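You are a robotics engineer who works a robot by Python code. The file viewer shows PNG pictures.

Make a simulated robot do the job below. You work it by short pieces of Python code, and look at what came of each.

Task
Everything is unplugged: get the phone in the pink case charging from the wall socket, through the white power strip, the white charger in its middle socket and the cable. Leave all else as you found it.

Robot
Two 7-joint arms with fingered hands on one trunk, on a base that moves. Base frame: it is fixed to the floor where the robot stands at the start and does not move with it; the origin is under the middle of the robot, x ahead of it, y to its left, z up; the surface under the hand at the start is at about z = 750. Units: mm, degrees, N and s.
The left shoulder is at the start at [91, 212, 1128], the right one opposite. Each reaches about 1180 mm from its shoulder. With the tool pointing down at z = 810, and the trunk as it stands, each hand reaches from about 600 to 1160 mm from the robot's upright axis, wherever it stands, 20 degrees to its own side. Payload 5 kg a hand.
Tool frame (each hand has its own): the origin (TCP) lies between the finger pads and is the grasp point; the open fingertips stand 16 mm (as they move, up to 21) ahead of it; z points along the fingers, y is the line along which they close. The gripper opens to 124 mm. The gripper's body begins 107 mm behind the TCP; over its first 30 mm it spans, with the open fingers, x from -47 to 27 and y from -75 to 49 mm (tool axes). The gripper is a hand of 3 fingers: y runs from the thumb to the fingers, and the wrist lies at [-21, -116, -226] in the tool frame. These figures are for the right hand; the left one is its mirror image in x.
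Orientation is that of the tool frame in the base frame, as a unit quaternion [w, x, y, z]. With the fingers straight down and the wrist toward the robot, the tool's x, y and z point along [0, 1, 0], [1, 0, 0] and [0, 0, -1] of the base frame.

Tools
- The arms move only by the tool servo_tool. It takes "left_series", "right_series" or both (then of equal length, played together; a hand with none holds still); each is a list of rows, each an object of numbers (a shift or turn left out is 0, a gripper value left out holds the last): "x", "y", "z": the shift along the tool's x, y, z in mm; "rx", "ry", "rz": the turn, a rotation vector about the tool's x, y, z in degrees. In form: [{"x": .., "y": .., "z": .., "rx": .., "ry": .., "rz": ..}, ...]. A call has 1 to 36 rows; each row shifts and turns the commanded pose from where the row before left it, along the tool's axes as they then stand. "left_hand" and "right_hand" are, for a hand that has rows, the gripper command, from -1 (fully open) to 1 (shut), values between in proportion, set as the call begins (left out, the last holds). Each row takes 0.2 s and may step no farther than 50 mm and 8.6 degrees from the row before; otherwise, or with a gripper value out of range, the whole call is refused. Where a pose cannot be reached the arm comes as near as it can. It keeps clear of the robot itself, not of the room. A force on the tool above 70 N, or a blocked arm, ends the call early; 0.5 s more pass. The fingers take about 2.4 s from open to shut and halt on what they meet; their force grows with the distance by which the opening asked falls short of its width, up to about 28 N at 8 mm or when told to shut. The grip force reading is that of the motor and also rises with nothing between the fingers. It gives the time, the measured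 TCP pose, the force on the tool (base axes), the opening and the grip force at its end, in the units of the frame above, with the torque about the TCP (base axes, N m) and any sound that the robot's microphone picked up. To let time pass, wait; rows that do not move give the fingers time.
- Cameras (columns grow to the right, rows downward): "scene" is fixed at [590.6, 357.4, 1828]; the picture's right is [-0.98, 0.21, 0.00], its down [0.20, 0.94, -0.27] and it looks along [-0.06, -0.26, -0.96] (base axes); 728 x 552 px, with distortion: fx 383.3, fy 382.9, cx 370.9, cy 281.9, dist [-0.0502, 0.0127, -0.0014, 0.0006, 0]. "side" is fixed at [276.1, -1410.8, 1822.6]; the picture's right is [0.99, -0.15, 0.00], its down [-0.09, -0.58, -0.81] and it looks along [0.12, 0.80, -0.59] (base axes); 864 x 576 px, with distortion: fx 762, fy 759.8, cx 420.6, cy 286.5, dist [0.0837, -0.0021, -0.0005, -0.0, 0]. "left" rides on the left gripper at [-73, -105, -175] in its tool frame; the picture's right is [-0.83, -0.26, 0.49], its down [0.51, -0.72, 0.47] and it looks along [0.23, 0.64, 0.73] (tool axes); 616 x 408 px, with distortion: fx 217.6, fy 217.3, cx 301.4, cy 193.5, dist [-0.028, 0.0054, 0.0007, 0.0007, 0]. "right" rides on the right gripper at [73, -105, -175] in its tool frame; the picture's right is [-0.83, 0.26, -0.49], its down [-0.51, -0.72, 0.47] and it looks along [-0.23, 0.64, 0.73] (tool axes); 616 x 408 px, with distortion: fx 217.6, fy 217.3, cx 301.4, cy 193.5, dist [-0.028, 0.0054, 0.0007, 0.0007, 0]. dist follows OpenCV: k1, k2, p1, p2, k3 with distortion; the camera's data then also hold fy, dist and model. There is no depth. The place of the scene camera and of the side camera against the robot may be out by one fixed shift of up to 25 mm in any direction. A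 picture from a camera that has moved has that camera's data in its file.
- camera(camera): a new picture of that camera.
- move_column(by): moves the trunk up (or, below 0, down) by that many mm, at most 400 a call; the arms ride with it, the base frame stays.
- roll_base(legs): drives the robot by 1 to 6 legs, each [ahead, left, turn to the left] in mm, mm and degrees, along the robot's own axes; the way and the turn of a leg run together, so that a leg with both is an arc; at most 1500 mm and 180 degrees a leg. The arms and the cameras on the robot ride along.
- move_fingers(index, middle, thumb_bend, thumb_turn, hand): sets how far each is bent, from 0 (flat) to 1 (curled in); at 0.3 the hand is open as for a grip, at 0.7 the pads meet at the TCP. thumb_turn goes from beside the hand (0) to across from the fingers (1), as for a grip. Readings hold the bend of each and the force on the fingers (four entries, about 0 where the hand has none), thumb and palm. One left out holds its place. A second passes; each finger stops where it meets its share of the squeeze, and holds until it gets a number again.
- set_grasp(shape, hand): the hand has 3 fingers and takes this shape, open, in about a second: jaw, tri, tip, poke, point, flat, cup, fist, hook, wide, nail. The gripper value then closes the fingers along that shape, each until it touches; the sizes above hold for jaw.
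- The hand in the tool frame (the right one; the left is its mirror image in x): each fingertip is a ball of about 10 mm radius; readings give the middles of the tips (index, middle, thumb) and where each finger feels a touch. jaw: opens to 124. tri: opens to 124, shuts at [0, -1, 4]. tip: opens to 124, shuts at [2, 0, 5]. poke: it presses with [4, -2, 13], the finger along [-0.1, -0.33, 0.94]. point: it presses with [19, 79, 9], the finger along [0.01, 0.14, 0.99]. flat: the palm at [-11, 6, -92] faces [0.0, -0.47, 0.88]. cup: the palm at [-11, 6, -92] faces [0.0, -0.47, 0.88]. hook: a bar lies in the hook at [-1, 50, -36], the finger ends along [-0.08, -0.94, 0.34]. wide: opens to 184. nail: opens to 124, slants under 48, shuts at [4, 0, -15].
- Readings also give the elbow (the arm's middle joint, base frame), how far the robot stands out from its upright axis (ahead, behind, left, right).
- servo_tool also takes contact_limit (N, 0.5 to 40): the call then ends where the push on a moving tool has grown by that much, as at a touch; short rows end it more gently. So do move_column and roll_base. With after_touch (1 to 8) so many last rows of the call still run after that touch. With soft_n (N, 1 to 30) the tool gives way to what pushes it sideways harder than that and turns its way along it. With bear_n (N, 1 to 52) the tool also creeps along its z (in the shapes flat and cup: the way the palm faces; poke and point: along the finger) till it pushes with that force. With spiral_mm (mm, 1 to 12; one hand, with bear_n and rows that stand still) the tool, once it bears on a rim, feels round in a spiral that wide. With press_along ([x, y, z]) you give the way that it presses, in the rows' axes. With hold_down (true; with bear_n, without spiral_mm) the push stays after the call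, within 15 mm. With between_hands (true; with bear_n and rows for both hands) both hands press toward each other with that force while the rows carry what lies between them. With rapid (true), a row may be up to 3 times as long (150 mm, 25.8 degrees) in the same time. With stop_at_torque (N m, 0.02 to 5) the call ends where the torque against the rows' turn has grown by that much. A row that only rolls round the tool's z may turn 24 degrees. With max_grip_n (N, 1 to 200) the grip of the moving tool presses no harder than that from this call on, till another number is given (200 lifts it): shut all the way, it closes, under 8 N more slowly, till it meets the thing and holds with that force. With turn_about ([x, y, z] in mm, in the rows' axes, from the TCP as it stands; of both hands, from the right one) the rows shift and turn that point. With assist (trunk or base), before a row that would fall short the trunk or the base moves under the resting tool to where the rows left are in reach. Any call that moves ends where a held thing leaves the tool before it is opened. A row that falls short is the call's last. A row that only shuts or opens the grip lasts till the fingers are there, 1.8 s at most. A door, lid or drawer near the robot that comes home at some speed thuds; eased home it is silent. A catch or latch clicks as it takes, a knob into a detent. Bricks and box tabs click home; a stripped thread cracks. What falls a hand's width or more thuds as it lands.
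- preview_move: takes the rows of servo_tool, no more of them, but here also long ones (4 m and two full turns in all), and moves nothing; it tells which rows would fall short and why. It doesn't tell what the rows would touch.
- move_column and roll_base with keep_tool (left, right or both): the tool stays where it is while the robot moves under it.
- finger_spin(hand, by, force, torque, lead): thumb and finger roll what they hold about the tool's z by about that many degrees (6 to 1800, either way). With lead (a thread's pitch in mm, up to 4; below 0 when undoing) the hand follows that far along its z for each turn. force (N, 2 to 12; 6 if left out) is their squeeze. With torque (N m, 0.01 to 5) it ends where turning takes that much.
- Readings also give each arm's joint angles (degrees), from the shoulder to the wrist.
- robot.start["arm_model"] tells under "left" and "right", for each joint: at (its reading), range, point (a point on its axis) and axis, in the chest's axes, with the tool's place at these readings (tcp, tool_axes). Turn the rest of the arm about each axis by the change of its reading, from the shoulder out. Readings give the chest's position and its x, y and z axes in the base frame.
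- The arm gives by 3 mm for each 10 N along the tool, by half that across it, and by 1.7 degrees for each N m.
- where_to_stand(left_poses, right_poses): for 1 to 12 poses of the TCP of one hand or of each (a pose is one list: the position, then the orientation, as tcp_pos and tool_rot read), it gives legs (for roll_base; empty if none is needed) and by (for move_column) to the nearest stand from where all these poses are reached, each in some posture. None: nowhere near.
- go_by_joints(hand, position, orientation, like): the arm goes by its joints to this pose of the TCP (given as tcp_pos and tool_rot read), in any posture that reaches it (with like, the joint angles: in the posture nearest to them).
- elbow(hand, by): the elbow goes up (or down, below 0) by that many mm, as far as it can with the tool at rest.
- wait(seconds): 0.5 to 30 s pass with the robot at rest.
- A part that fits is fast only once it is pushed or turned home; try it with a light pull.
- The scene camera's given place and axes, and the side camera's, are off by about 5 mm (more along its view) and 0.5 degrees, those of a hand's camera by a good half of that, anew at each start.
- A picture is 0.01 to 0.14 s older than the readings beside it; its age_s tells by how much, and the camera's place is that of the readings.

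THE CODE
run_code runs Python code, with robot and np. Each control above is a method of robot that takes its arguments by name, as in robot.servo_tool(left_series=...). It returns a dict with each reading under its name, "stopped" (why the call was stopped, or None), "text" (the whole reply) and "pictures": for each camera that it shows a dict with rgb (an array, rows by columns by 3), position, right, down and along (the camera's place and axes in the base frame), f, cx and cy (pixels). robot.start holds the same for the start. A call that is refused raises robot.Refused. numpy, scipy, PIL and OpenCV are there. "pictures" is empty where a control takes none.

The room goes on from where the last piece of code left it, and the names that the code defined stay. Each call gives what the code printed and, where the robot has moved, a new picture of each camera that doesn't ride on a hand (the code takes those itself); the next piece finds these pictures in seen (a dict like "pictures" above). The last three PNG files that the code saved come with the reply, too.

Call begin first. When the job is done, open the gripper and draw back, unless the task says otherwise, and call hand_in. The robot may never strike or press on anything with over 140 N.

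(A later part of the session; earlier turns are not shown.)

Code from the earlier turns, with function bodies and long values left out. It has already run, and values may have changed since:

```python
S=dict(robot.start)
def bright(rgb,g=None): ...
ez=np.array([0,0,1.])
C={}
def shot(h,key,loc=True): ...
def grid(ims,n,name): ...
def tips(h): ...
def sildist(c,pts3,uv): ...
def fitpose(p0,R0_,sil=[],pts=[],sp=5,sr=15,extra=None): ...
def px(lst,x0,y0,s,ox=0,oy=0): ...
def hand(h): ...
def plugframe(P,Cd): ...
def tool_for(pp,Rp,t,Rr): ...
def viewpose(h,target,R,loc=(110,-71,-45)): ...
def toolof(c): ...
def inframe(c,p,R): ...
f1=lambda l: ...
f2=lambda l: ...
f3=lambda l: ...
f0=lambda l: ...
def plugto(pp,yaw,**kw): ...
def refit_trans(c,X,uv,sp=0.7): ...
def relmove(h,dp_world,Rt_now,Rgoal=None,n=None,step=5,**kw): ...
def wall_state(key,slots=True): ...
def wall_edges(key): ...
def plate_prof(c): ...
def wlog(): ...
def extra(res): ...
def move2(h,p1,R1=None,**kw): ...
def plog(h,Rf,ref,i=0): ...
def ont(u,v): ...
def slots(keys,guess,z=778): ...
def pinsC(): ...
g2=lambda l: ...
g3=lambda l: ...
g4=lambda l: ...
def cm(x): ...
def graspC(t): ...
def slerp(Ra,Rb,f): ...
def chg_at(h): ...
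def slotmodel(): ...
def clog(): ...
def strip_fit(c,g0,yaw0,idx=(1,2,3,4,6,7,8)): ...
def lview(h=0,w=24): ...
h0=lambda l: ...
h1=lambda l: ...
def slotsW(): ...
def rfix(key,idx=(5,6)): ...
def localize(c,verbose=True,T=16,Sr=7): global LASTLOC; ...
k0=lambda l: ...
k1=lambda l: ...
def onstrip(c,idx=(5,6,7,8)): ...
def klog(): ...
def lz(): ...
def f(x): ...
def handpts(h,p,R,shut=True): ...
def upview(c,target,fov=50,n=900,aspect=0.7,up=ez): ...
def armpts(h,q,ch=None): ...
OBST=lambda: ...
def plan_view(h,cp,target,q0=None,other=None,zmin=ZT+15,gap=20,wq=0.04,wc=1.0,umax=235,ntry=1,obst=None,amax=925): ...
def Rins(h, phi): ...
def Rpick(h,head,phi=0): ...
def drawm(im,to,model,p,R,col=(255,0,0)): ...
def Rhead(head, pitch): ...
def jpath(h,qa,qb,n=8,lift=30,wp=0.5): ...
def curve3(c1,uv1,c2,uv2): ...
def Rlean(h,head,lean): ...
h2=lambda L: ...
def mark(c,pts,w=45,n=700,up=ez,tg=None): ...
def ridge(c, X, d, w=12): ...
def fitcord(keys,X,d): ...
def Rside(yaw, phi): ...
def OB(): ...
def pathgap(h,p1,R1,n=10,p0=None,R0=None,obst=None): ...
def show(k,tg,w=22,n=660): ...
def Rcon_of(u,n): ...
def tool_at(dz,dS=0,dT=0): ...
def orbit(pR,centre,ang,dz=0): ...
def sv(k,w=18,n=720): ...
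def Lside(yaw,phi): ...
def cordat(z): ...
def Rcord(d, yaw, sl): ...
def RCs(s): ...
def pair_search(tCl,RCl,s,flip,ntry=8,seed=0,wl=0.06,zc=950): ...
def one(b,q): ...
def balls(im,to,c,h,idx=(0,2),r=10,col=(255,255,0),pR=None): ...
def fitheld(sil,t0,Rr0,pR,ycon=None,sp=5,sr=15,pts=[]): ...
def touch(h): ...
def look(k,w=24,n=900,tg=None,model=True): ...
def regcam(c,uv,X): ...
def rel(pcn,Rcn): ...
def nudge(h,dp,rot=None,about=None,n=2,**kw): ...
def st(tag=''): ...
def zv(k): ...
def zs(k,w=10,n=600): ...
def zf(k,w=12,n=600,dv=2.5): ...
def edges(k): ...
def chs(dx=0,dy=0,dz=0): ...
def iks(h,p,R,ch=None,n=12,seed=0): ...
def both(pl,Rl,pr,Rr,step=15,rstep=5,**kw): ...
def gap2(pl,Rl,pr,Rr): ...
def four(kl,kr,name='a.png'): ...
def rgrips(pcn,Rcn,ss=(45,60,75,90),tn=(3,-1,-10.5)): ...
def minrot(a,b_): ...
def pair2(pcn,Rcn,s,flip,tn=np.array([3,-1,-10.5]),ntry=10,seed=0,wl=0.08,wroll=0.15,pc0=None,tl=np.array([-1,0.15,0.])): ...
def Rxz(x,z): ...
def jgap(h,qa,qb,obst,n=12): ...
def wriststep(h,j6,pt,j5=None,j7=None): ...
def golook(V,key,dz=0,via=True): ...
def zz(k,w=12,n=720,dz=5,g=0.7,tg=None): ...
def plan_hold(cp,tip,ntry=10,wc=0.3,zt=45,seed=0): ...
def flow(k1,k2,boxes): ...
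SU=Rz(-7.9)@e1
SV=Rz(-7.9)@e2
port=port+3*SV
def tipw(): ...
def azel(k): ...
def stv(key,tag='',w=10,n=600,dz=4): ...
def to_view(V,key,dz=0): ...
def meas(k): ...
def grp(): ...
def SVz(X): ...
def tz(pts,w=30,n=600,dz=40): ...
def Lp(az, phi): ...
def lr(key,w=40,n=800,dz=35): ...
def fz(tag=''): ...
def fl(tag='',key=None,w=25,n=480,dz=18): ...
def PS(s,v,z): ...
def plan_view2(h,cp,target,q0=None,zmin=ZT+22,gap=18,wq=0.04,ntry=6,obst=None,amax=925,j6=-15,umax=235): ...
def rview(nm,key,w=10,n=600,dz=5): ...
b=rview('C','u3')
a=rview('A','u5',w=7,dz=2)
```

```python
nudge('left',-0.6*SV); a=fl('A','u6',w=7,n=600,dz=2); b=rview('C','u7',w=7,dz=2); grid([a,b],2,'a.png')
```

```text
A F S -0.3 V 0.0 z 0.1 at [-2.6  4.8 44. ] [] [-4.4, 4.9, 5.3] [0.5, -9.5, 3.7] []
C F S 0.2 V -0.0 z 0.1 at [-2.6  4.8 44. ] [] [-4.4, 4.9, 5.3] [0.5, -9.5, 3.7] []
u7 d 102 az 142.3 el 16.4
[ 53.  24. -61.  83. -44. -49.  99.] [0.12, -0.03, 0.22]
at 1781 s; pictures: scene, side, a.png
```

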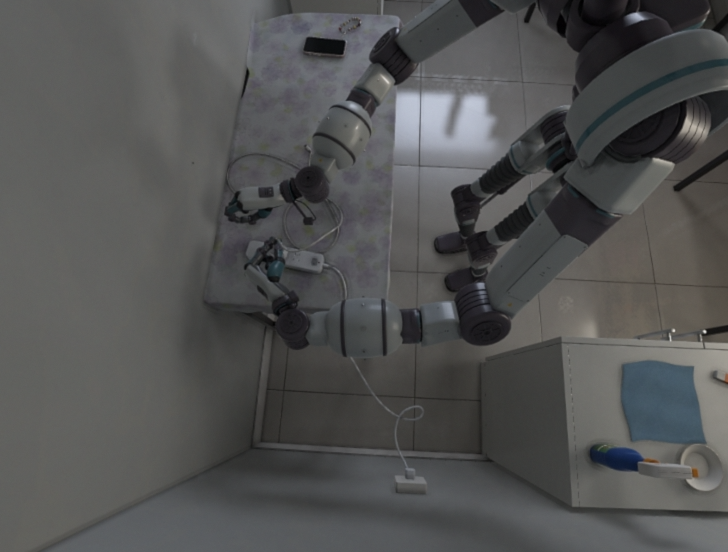

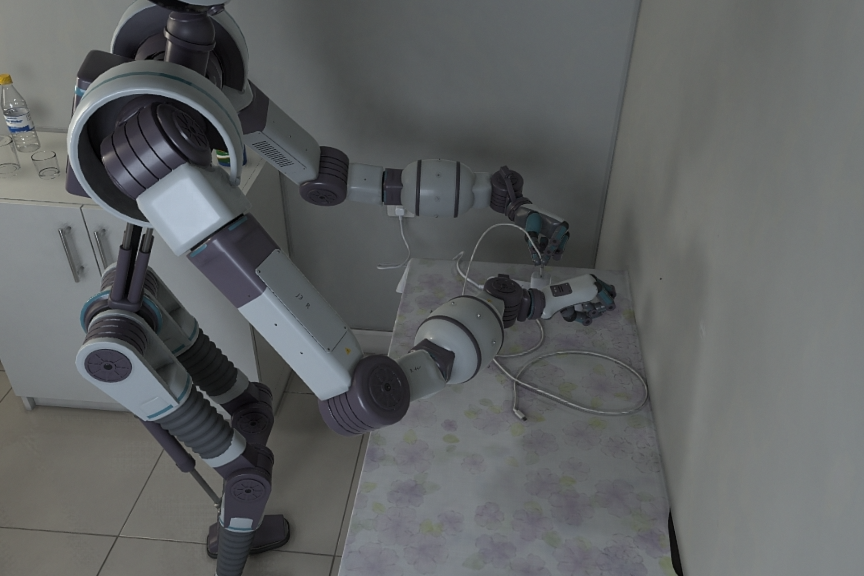

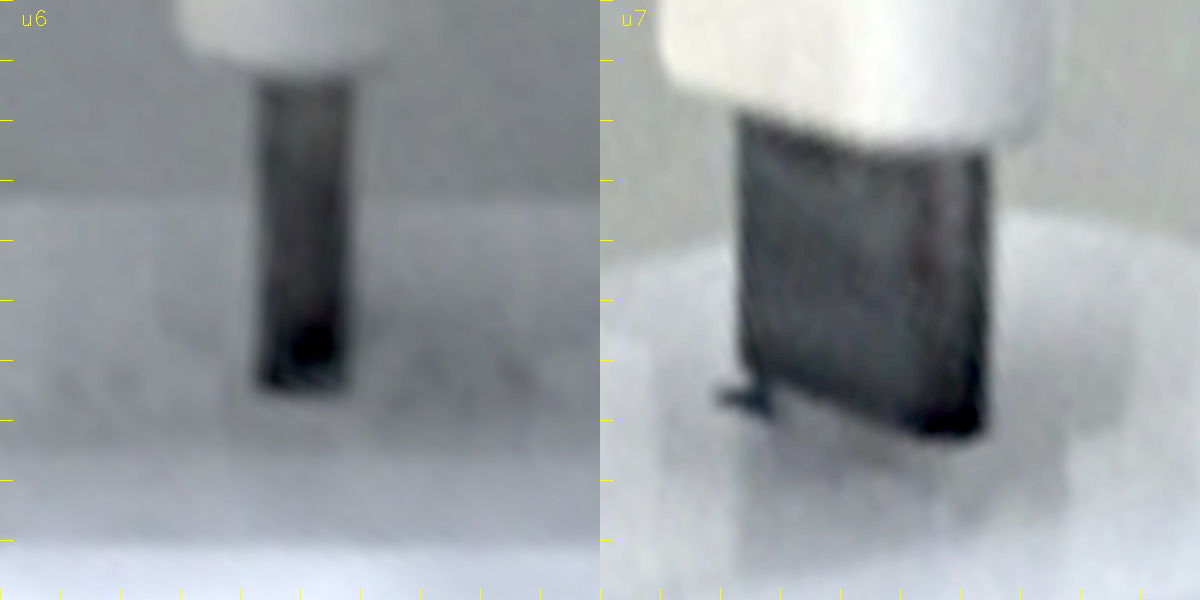

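```python
def edgesC(k):
    im=upview(C[k],port+2*ez,7,n=600,aspect=1.0)[0].astype(float).mean(2)
    p=im[230:300].mean(0); lo=np.percentile(p,10); hi=np.percentile(p,70); t=(lo+hi)/2; i=np.where(p<t)[0]; return i.min(),i.max()
print(edgesC('u7'))
ims=[]
for i in range(3):
    nudge('left',0.3*SV); ims.append(fl('C','v%d_'%i,w=7,n=600,dz=2)); e=edgesC('v%d_'%i); print(e)
    if e[0]<edgesC('u7')[0]-8: break
grid(ims,3,'a.png')
```

```text
(np.int64(137), np.int64(391))
C F S -0.2 V 0.0 z 0.4 at [-2.6  4.8 44. ] [] [-4.4, 4.9, 5.3] [0.5, -9.5, 3.7] []
(np.int64(135), np.int64(389))
C F S 0.1 V -0.1 z 0.1 at [-2.5  6.6 45. ] [] [-4.4, 4.9, 5.3] [0.5, -9.5, 3.7] []
(np.int64(134), np.int64(388))
C F S -0.2 V -0.0 z 0.1 at [-2.5  6.5 45. ] [] [-4.4, 4.9, 5.3] [0.5, -9.5, 3.7] []
(np.int64(132), np.int64(386))
at 1785 s; pictures: scene, side, a.png
```

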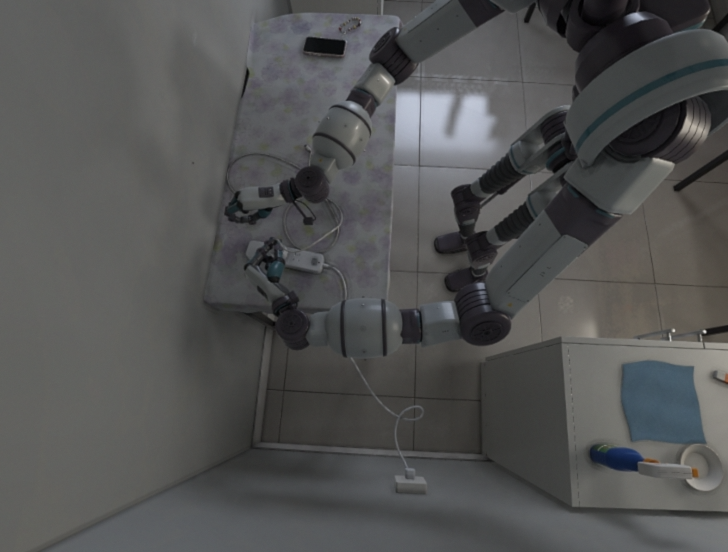

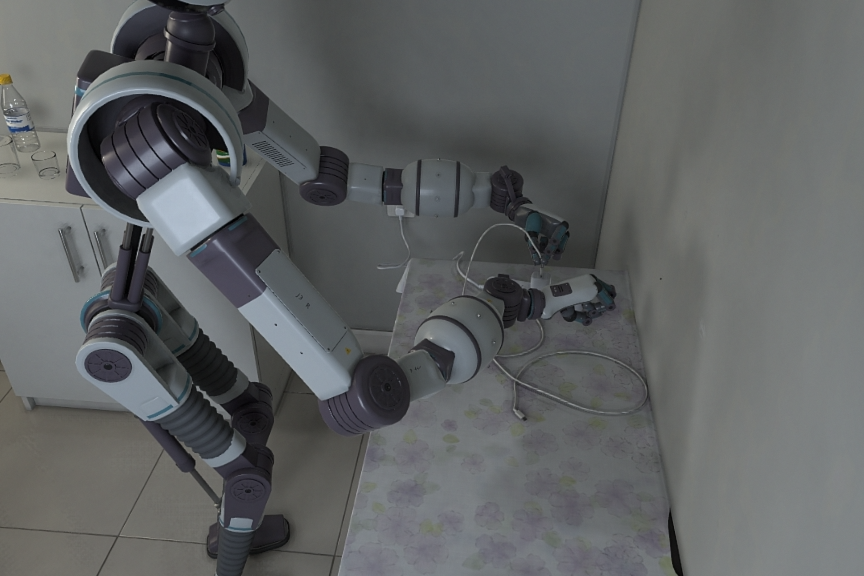

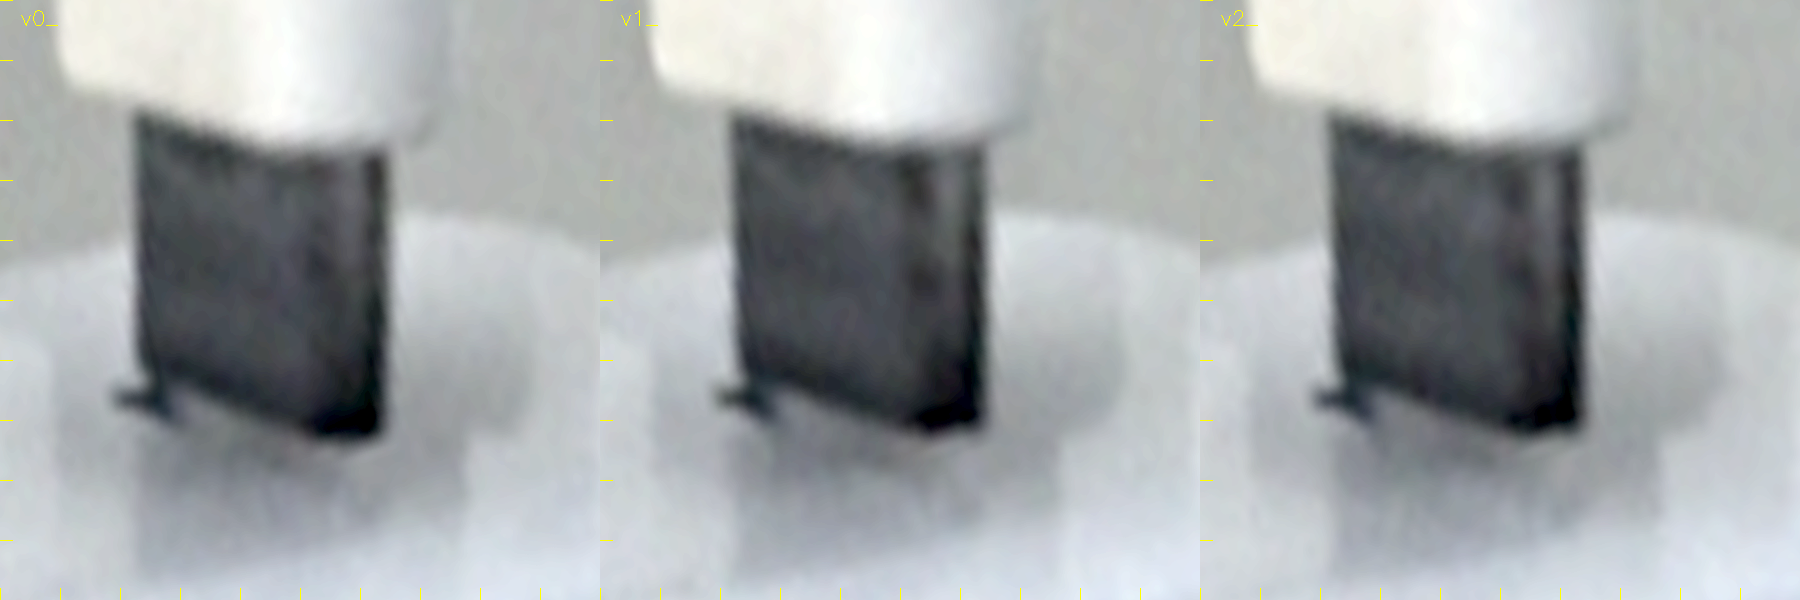

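```python
ims=[]
for i in range(3):
    nudge('left',0.3*ez); ims.append(fl('C','w%d_'%i,w=7,n=600,dz=2)); e=edgesC('w%d_'%i); print(e)
    if e[0]<124: break
grid(ims,3,'a.png')
```

```text
C F S 0.3 V -0.1 z 0.1 at [-2.5  6.5 45. ] [] [-4.4, 4.9, 5.3] [0.5, -9.5, 3.7] []
(np.int64(134), np.int64(388))
C F S 0.1 V 0.0 z 0.2 at [-2.5  6.5 45. ] [] [-4.4, 4.9, 5.3] [0.5, -9.5, 3.7] []
(np.int64(134), np.int64(388))
C F S 0.2 V -0.1 z -0.1 at [-2.5  6.5 45. ] [] [-4.4, 4.9, 5.3] [0.5, -9.5, 3.7] []
(np.int64(134), np.int64(388))
at 1790 s; pictures: scene, side, a.png
```

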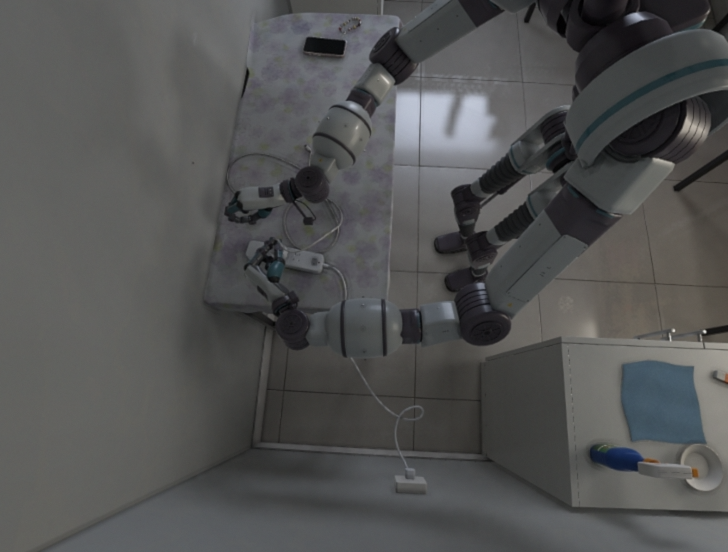

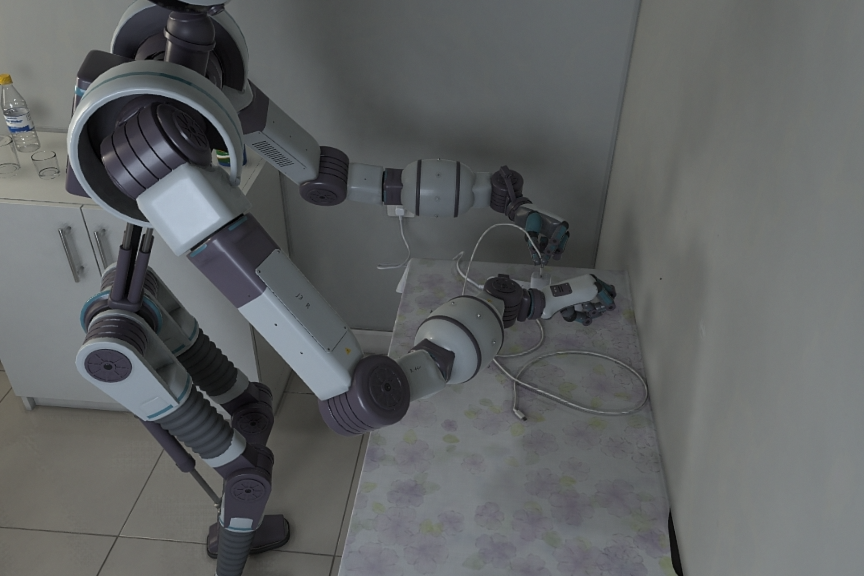

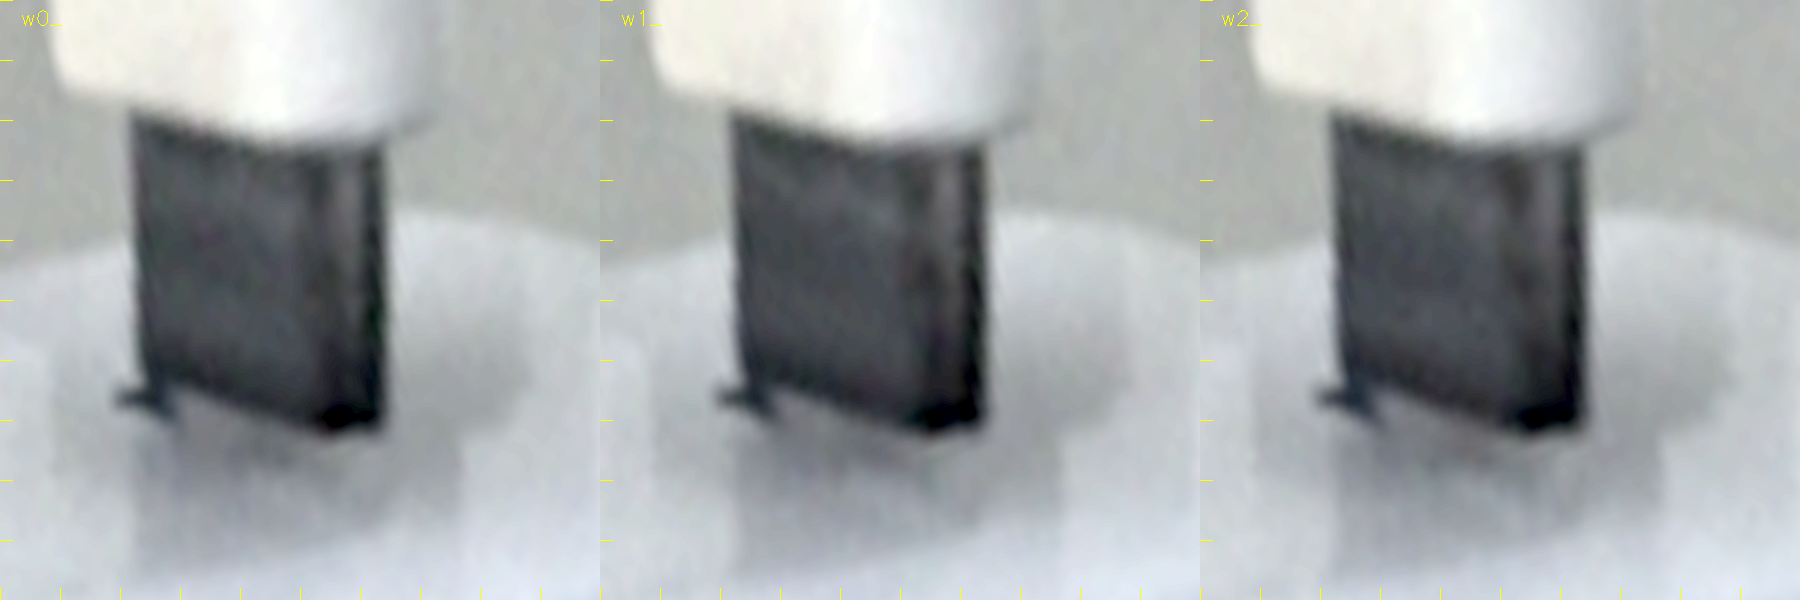

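```python
ims=[]
for i in range(3):
    nudge('left',0.4*ez); ims.append(fl('C','w%d_'%(i+3),w=7,n=600,dz=2)); e=edgesC('w%d_'%(i+3)); print(e)
    if e[0]<126: break
grid(ims,3,'a.png')
```

```text
C F S 0.3 V -0.1 z -0.3 at [-2.3  7.7 43.9] [] [-4.4, 4.9, 5.3] [0.5, -9.5, 3.7] []
(np.int64(110), np.int64(362))
at 1791 s; pictures: scene, side, a.png
```

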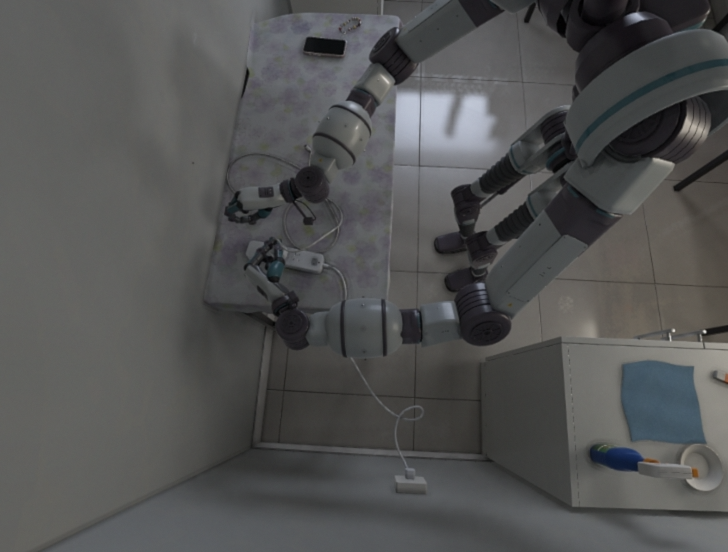

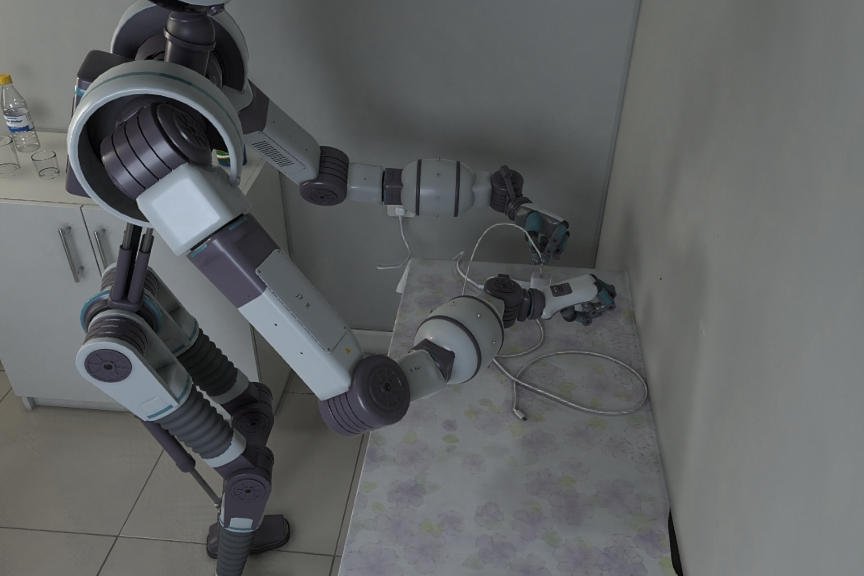

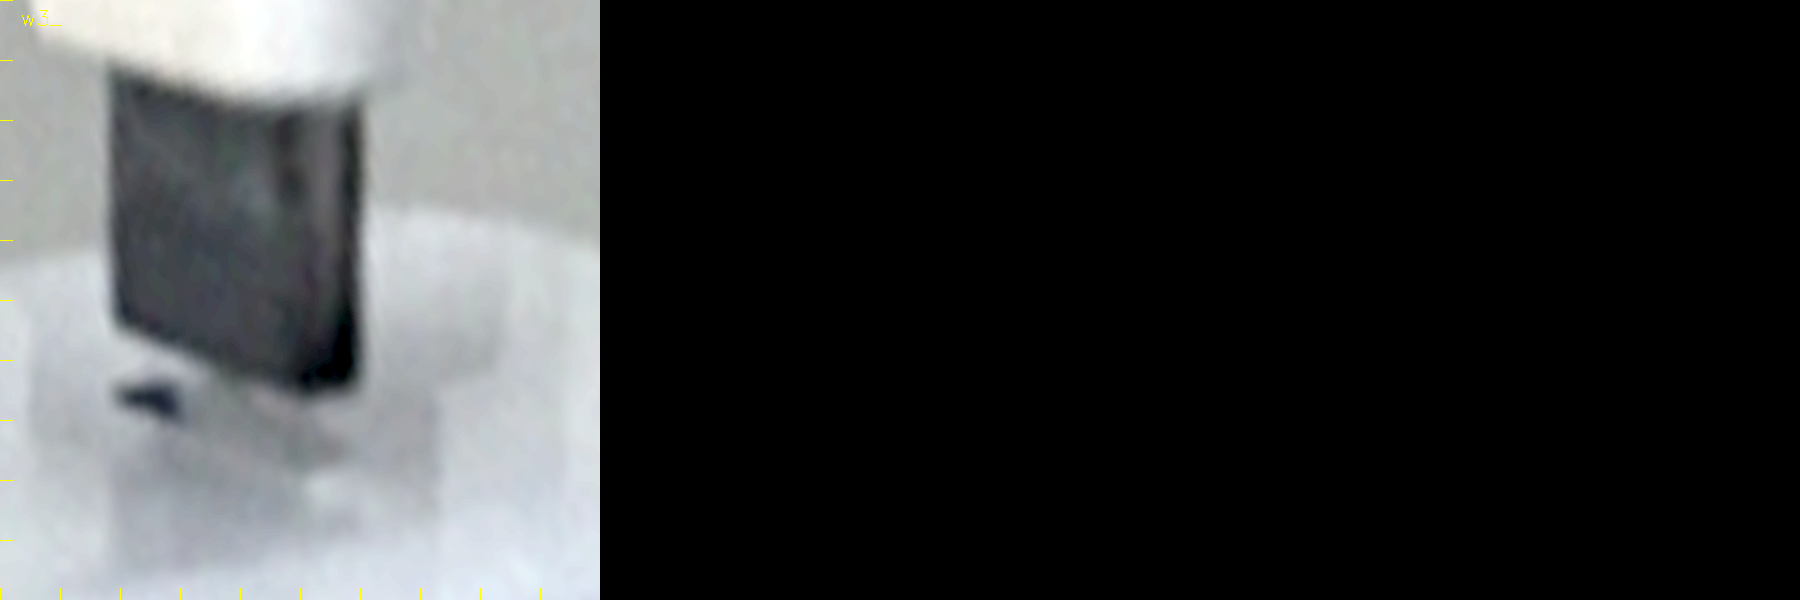

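```python
ims=[]
for i in range(6):
    nudge('left',-0.7*ez); ims.append(fl('C','x%d_'%i,w=7,n=600,dz=2)); e=edgesC('x%d_'%i); print(e)
    if S['left_mean force'][2]>2: break
grid(ims,3,'a.png')
```

```text
C F S 0.2 V -0.1 z -0.3 at [-2.3  7.7 43.9] [] [-4.4, 4.9, 5.3] [0.5, -9.5, 3.7] []
(np.int64(111), np.int64(363))
C F S -0.0 V -0.0 z 0.1 at [-2.5  5.8 43.8] [] [-4.4, 4.9, 5.3] [0.5, -9.5, 3.7] []
(np.int64(120), np.int64(372))
C F S 0.0 V -0.3 z 0.9 at [-2.2  6.1 43.1] [] [-4.4, 4.9, 5.3] [0.5, -9.5, 3.7] []
(np.int64(125), np.int64(378))
C F S 0.0 V 0.2 z 0.7 at [-2.1  6.2 43.2] [] [-4.4, 4.9, 5.3] [0.5, -9.5, 3.7] []
(np.int64(124), np.int64(377))
C F S 0.1 V 0.1 z 1.5 at [-2.2  6.3 42. ] [] [-4.4, 4.9, 5.3] [0.5, -9.5, 3.7] []
(np.int64(120), np.int64(373))
C F S 0.1 V 0.2 z 1.7 at [-1.6  5.9 41.3] [] [-3.8, 3.9, 4.7] [0.5, -9.5, 3.7] []
(np.int64(0), np.int64(236))
at 1801 s; pictures: scene, side, a.png
```

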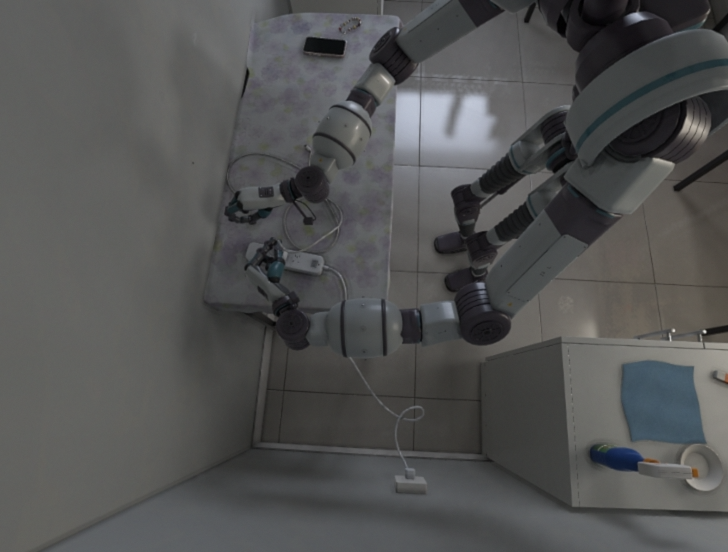

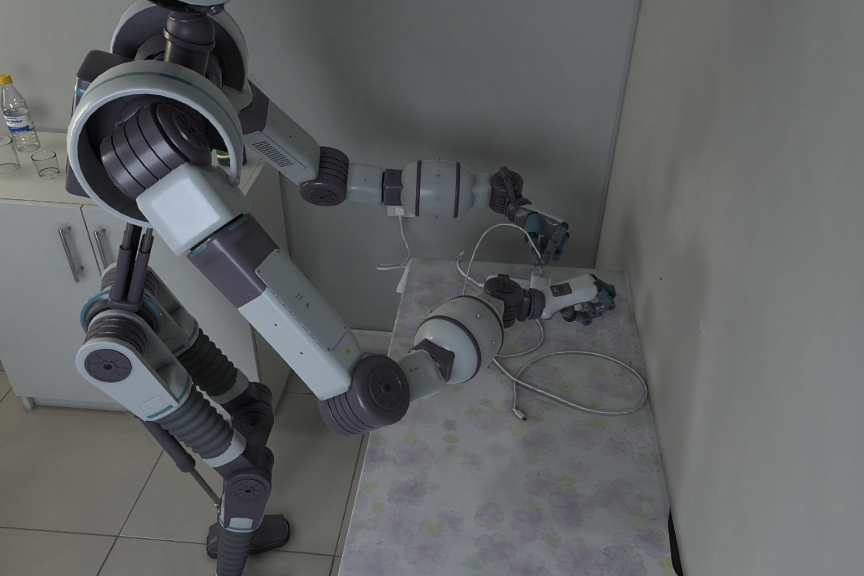

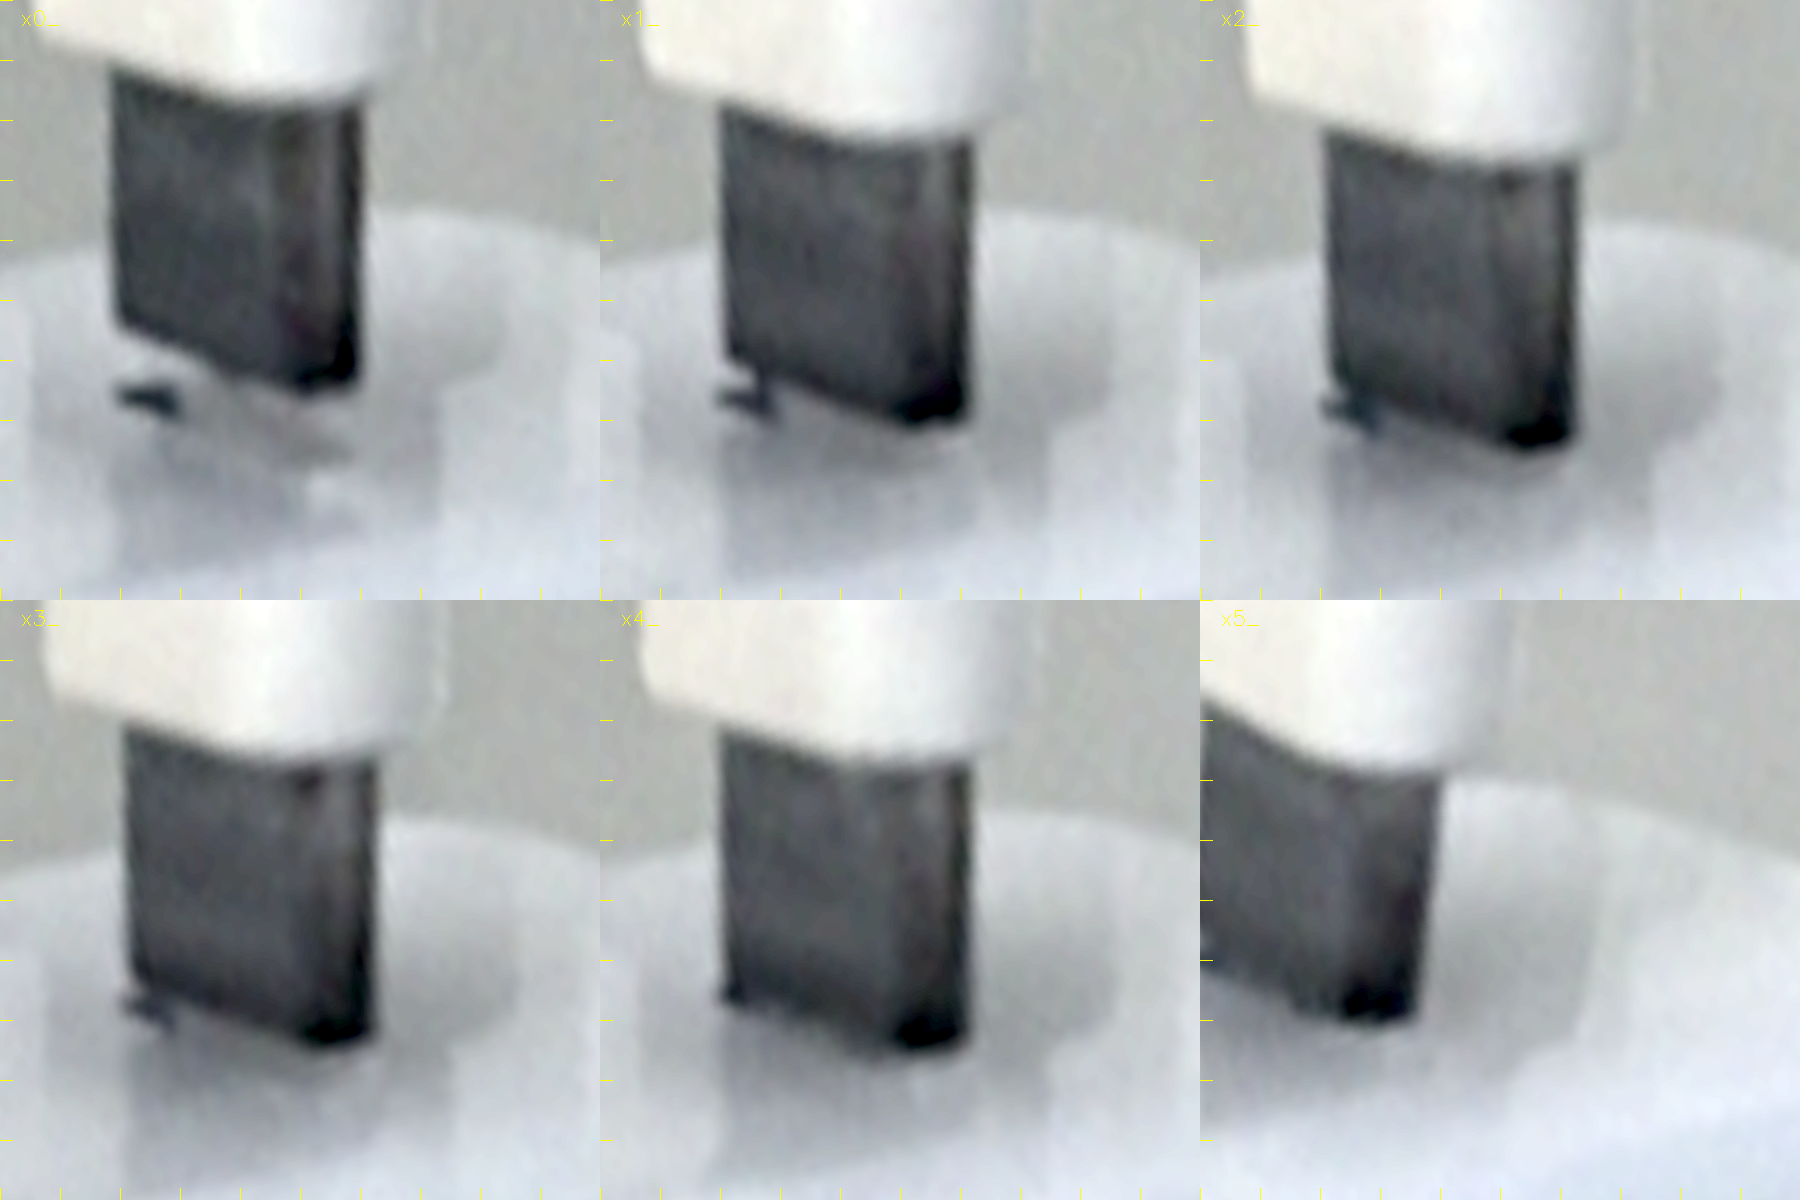

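```python
a=zz('x5_',w=28,n=700,dz=18)[0]; b=zz('x5_',w=7,n=700,dz=2,tg=port+5*SV)[0]; c=zz('x4_',w=28,n=700,dz=18)[0]
grid([c,a,b],3,'a.png'); print(S['text'])
```

```text
clock: 1801.1
left_tcp_pos: [752.8, -67.5, 863.3]
left_tool_rot: [0.339, 0.658, 0.445, -0.504]
left_ft_force: [-0.5, -0.6, 3.1]
left_mean force: [0.17, 0.17, 1.73]
left_moment: [-0.02, -0.02, -0.02]
left_width: 0.1
left_gripper_force: 10.5
left_shape: tip
left_bend: [0.7, 1.0, 0.7, 1.0]
left_finger forces: [0.0, 0.1, 0.0, 0.1, 0.1, 0.1]
left_fingertips: [[-3.8, 3.9, 4.7], [12.7, -2.9, -70.4], [0.5, -9.5, 3.7]]
left_joint angles: [48.6, 24.5, -24.3, 67.6, 109.5, -63.6, -5.0]
left_elbow: [290.6, 248.7, 946.5]
right_tcp_pos: [863.5, -192.0, 792.5]
right_tool_rot: [0.234, 0.682, 0.623, 0.304]
right_ft_force: [-0.5, -0.5, -0.2]
right_mean force: [0.01, -0.02, 0.05]
right_moment: [-0.03, 0.01, -0.01]
right_width: 0.0
right_gripper_force: 5.3
right_shape: nail
right_bend: [0.76, 1.0, 0.54, 1.0]
right_finger forces: [0.1, 0.0, 0.0, 0.1, 0.0, 0.1]
right_fingertips: [[6.3, 6.5, -14.6], [-12.9, -3.4, -68.7], [3.0, -10.0, -16.8]]
right_joint angles: [53.3, 23.7, -61.2, 82.6, -44.0, -49.3, 99.2]
right_elbow: [314.4, -524.6, 950.7]
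trunk travel left (down, up): [-501.0, 62.0]
robot x, y, heading: [-0.4, -147.0, -0.1]
stands out: [884.0, 260.0, 484.0, 470.0]
chest position: [30.0, -149.1, 1321.4]
chest axes: [[0.9434, 0.0, -0.3317], [0.0001, 1.0, 0.0], [0.3317, 0.0, 0.9434]]
at 1801 s; pictures: none, as the robot has not moved
```

```python
a=zz('x5_',w=28,n=640,dz=18)[0]; b=zz('x5_',w=7,n=640,dz=2,tg=port+5*SV)[0]; c=zz('x4_',w=28,n=640,dz=18)[0]
grid([c,a,b],3,'a.png')
```

```text
at 1801 s; pictures: a.png
```

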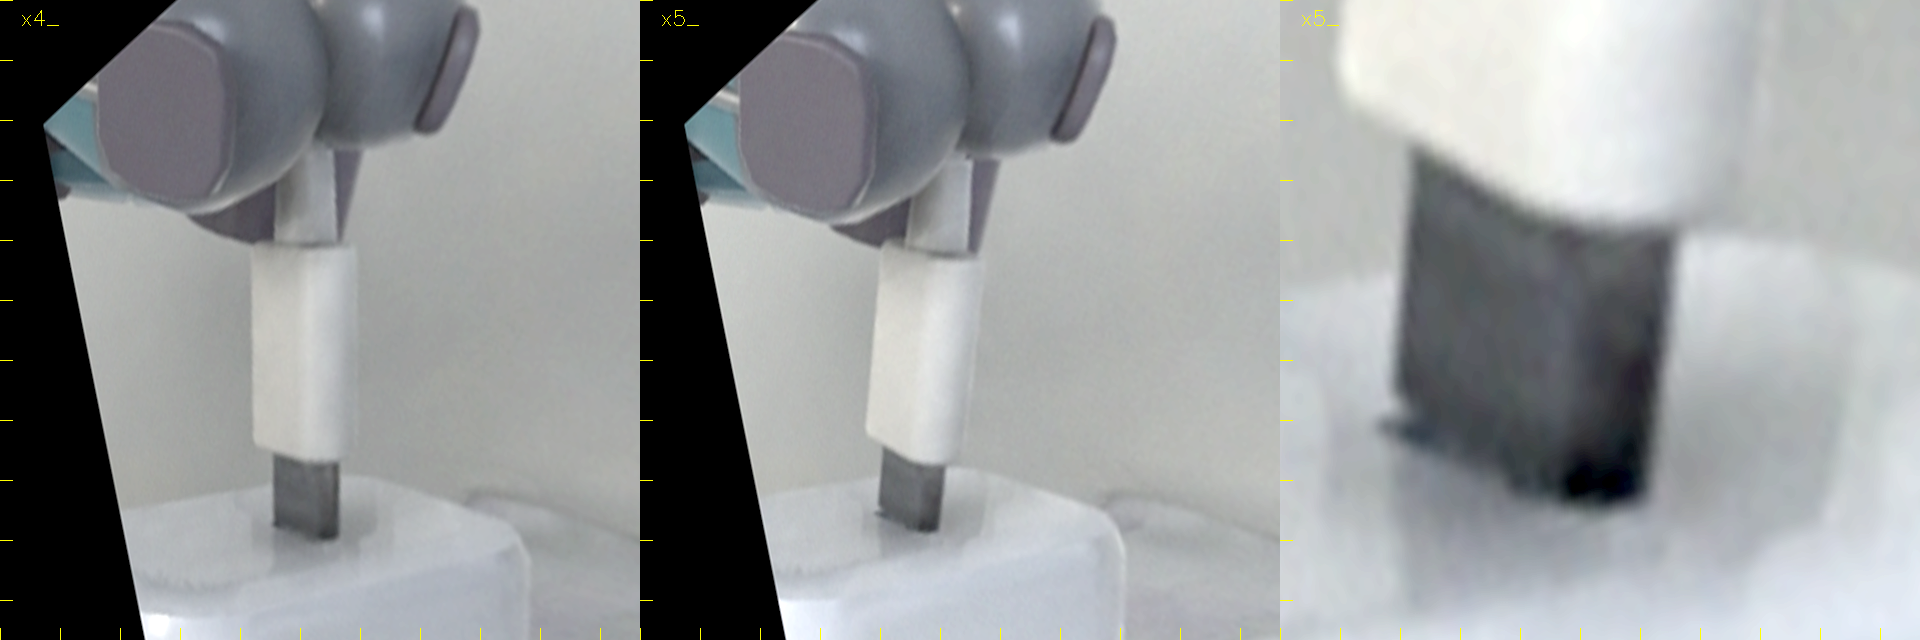

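```python
port0=port.copy(); port=port+5*SV
ims=[]
for i in range(6):
    nudge('left',1.0*SV); ims.append(fl('C','y%d_'%i,w=7,n=600,dz=2)); e=edgesC('y%d_'%i); print(e,S['left_ft_force'])
grid(ims,3,'a.png')
```

```text
C F S 0.1 V -0.2 z 1.4 at [-1.7  0.8 41. ] [] [-3.8, 3.9, 4.7] [-0.1, -9.8, 4.1] []
(np.int64(0), np.int64(246)) [-0.4, -1.1, 1.3]
C F S -0.2 V -0.7 z 1.1 at [-3.2  2.6 41.8] [] [-3.8, 3.9, 4.7] [-0.1, -9.8, 4.1] []
(np.int64(0), np.int64(241)) [-0.4, -0.2, 1.8]
C F S -0.2 V -0.4 z 0.7 at [-3.3  1.9 42.4] [] [-3.8, 3.9, 4.7] [1.5, -10.5, 3.6] []
(np.int64(0), np.int64(234)) [-0.4, -0.6, 1.2]
C F S 0.1 V -0.1 z 1.4 at [-2.5  3.5 41.8] [] [-3.8, 3.9, 4.7] [-0.4, -9.9, 4.0] []
(np.int64(0), np.int64(229)) [0.1, -0.1, 1.5]
C F S 0.3 V -0.3 z 1.3 at [-2.5  5.8 42.5] [] [-3.8, 3.9, 4.7] [-0.4, -9.9, 4.0] []
(np.int64(0), np.int64(221)) [-0.2, 0.4, 0.9]
C F S 0.4 V -0.2 z 1.4 at [-2.6  6.6 42. ] [] [-3.8, 3.9, 4.7] [-0.4, -9.9, 4.0] []
(np.int64(0), np.int64(224)) [0.2, -0.6, 1.0]
at 1812 s; pictures: scene, side, a.png
```

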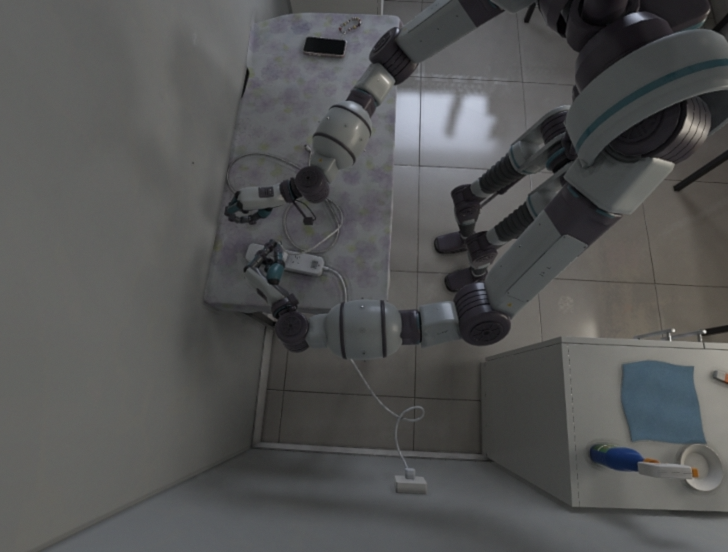

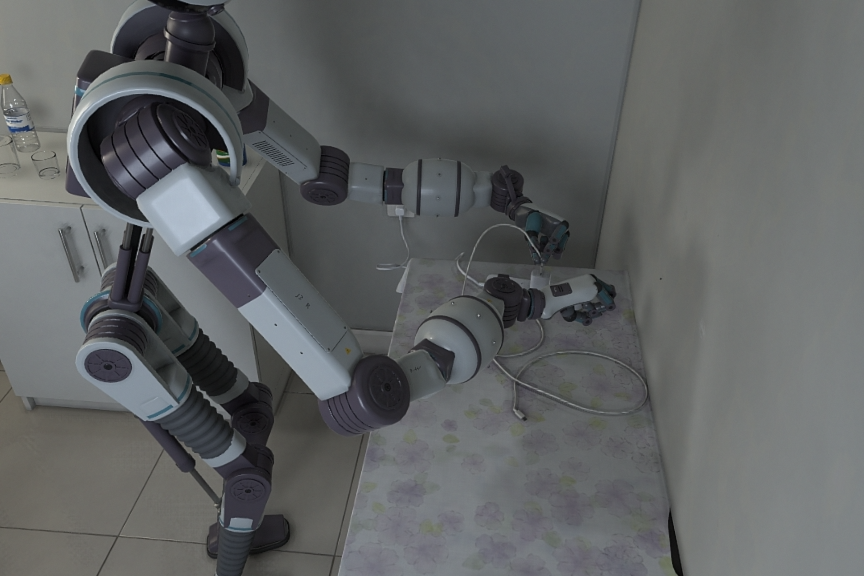

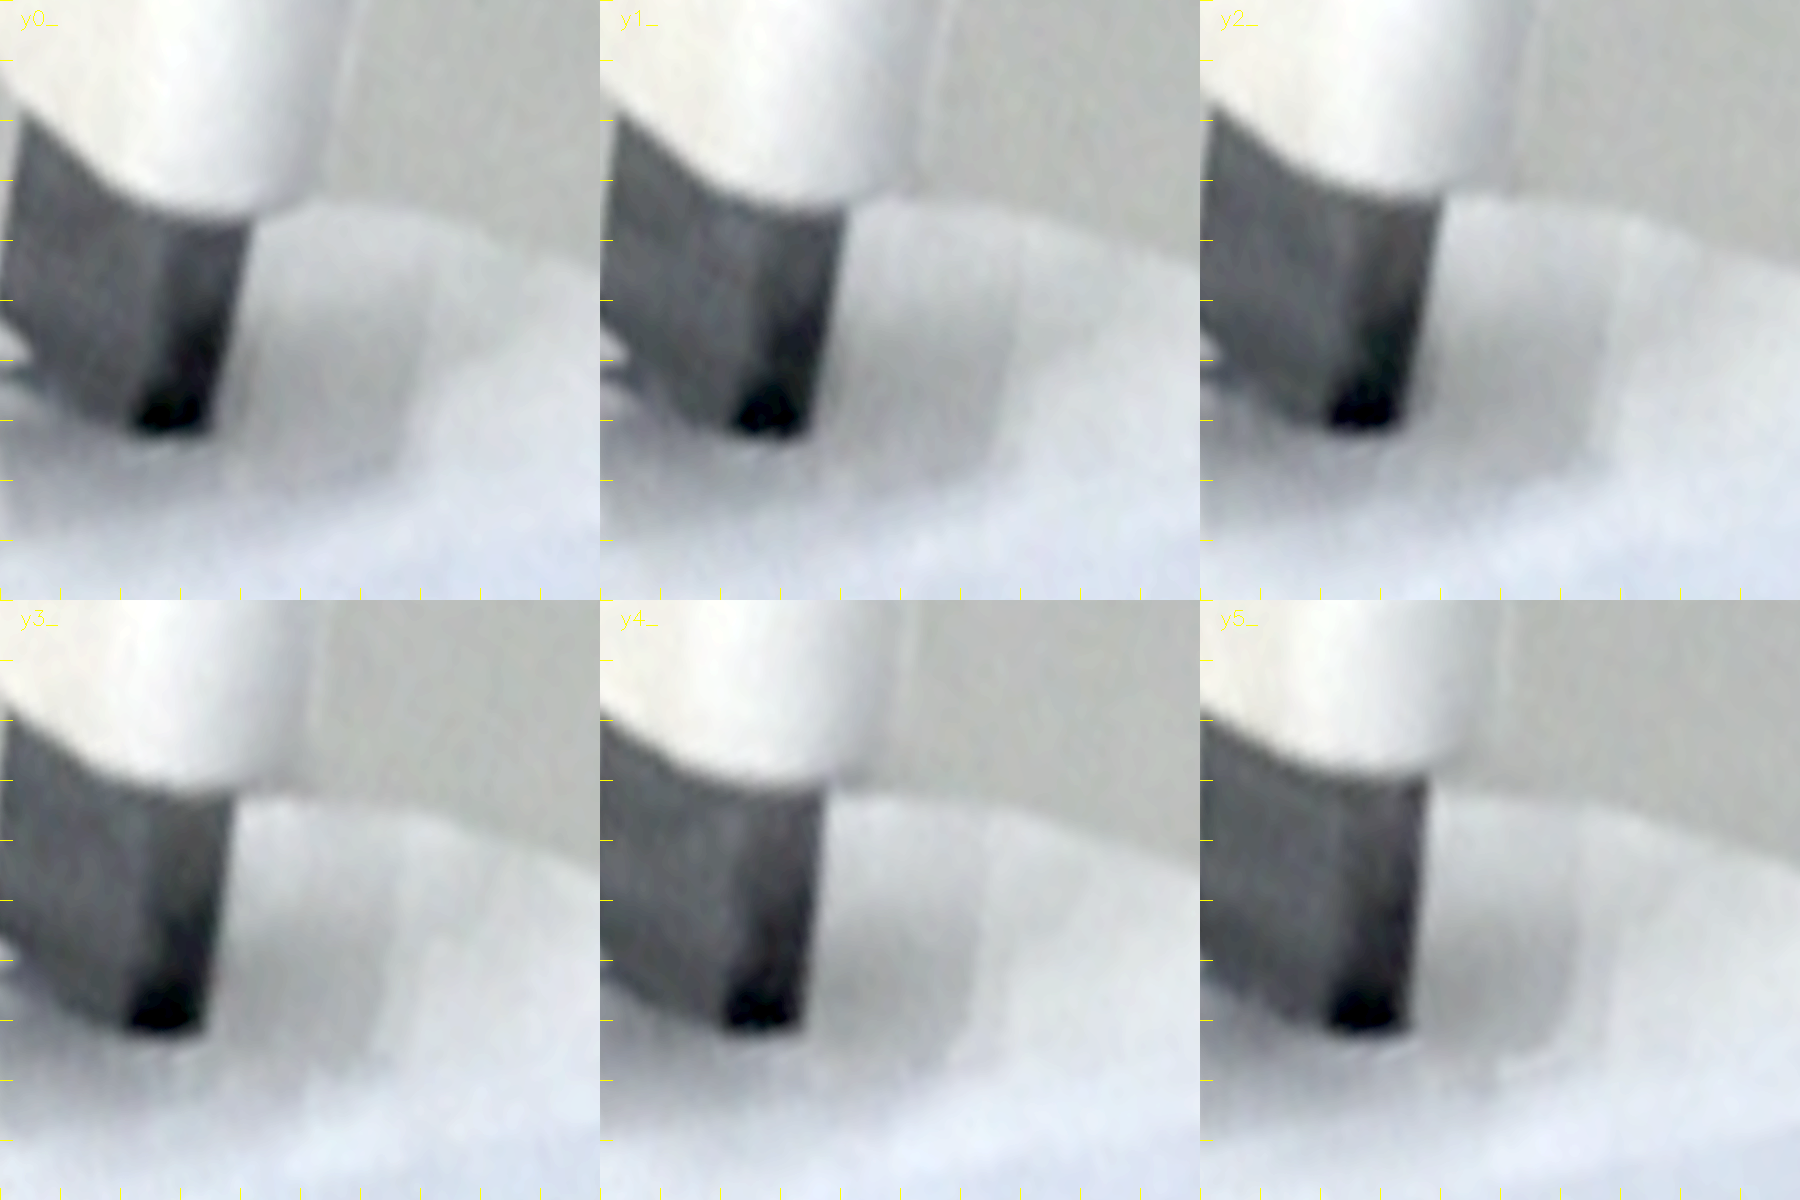

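```python
ims=[zz(k,w=70,n=640,dz=0,tg=port0-10*ez)[0] for k in ['x4_','x5_','y0_']]+[zz(k,w=28,n=640,dz=18,tg=port0+5*SV)[0] for k in ['x5_','y0_','y5_']]
grid(ims,3,'a.png')
shot('left','y5l',loc=False)
grid([bright(C['u0l']['rgb'])[200:408,150:400].repeat(3,0).repeat(3,1),bright(C['y5l']['rgb'])[200:408,150:400].repeat(3,0).repeat(3,1)],2,'b.png')
```

```text
at 1812 s; pictures: a.png, b.png
```

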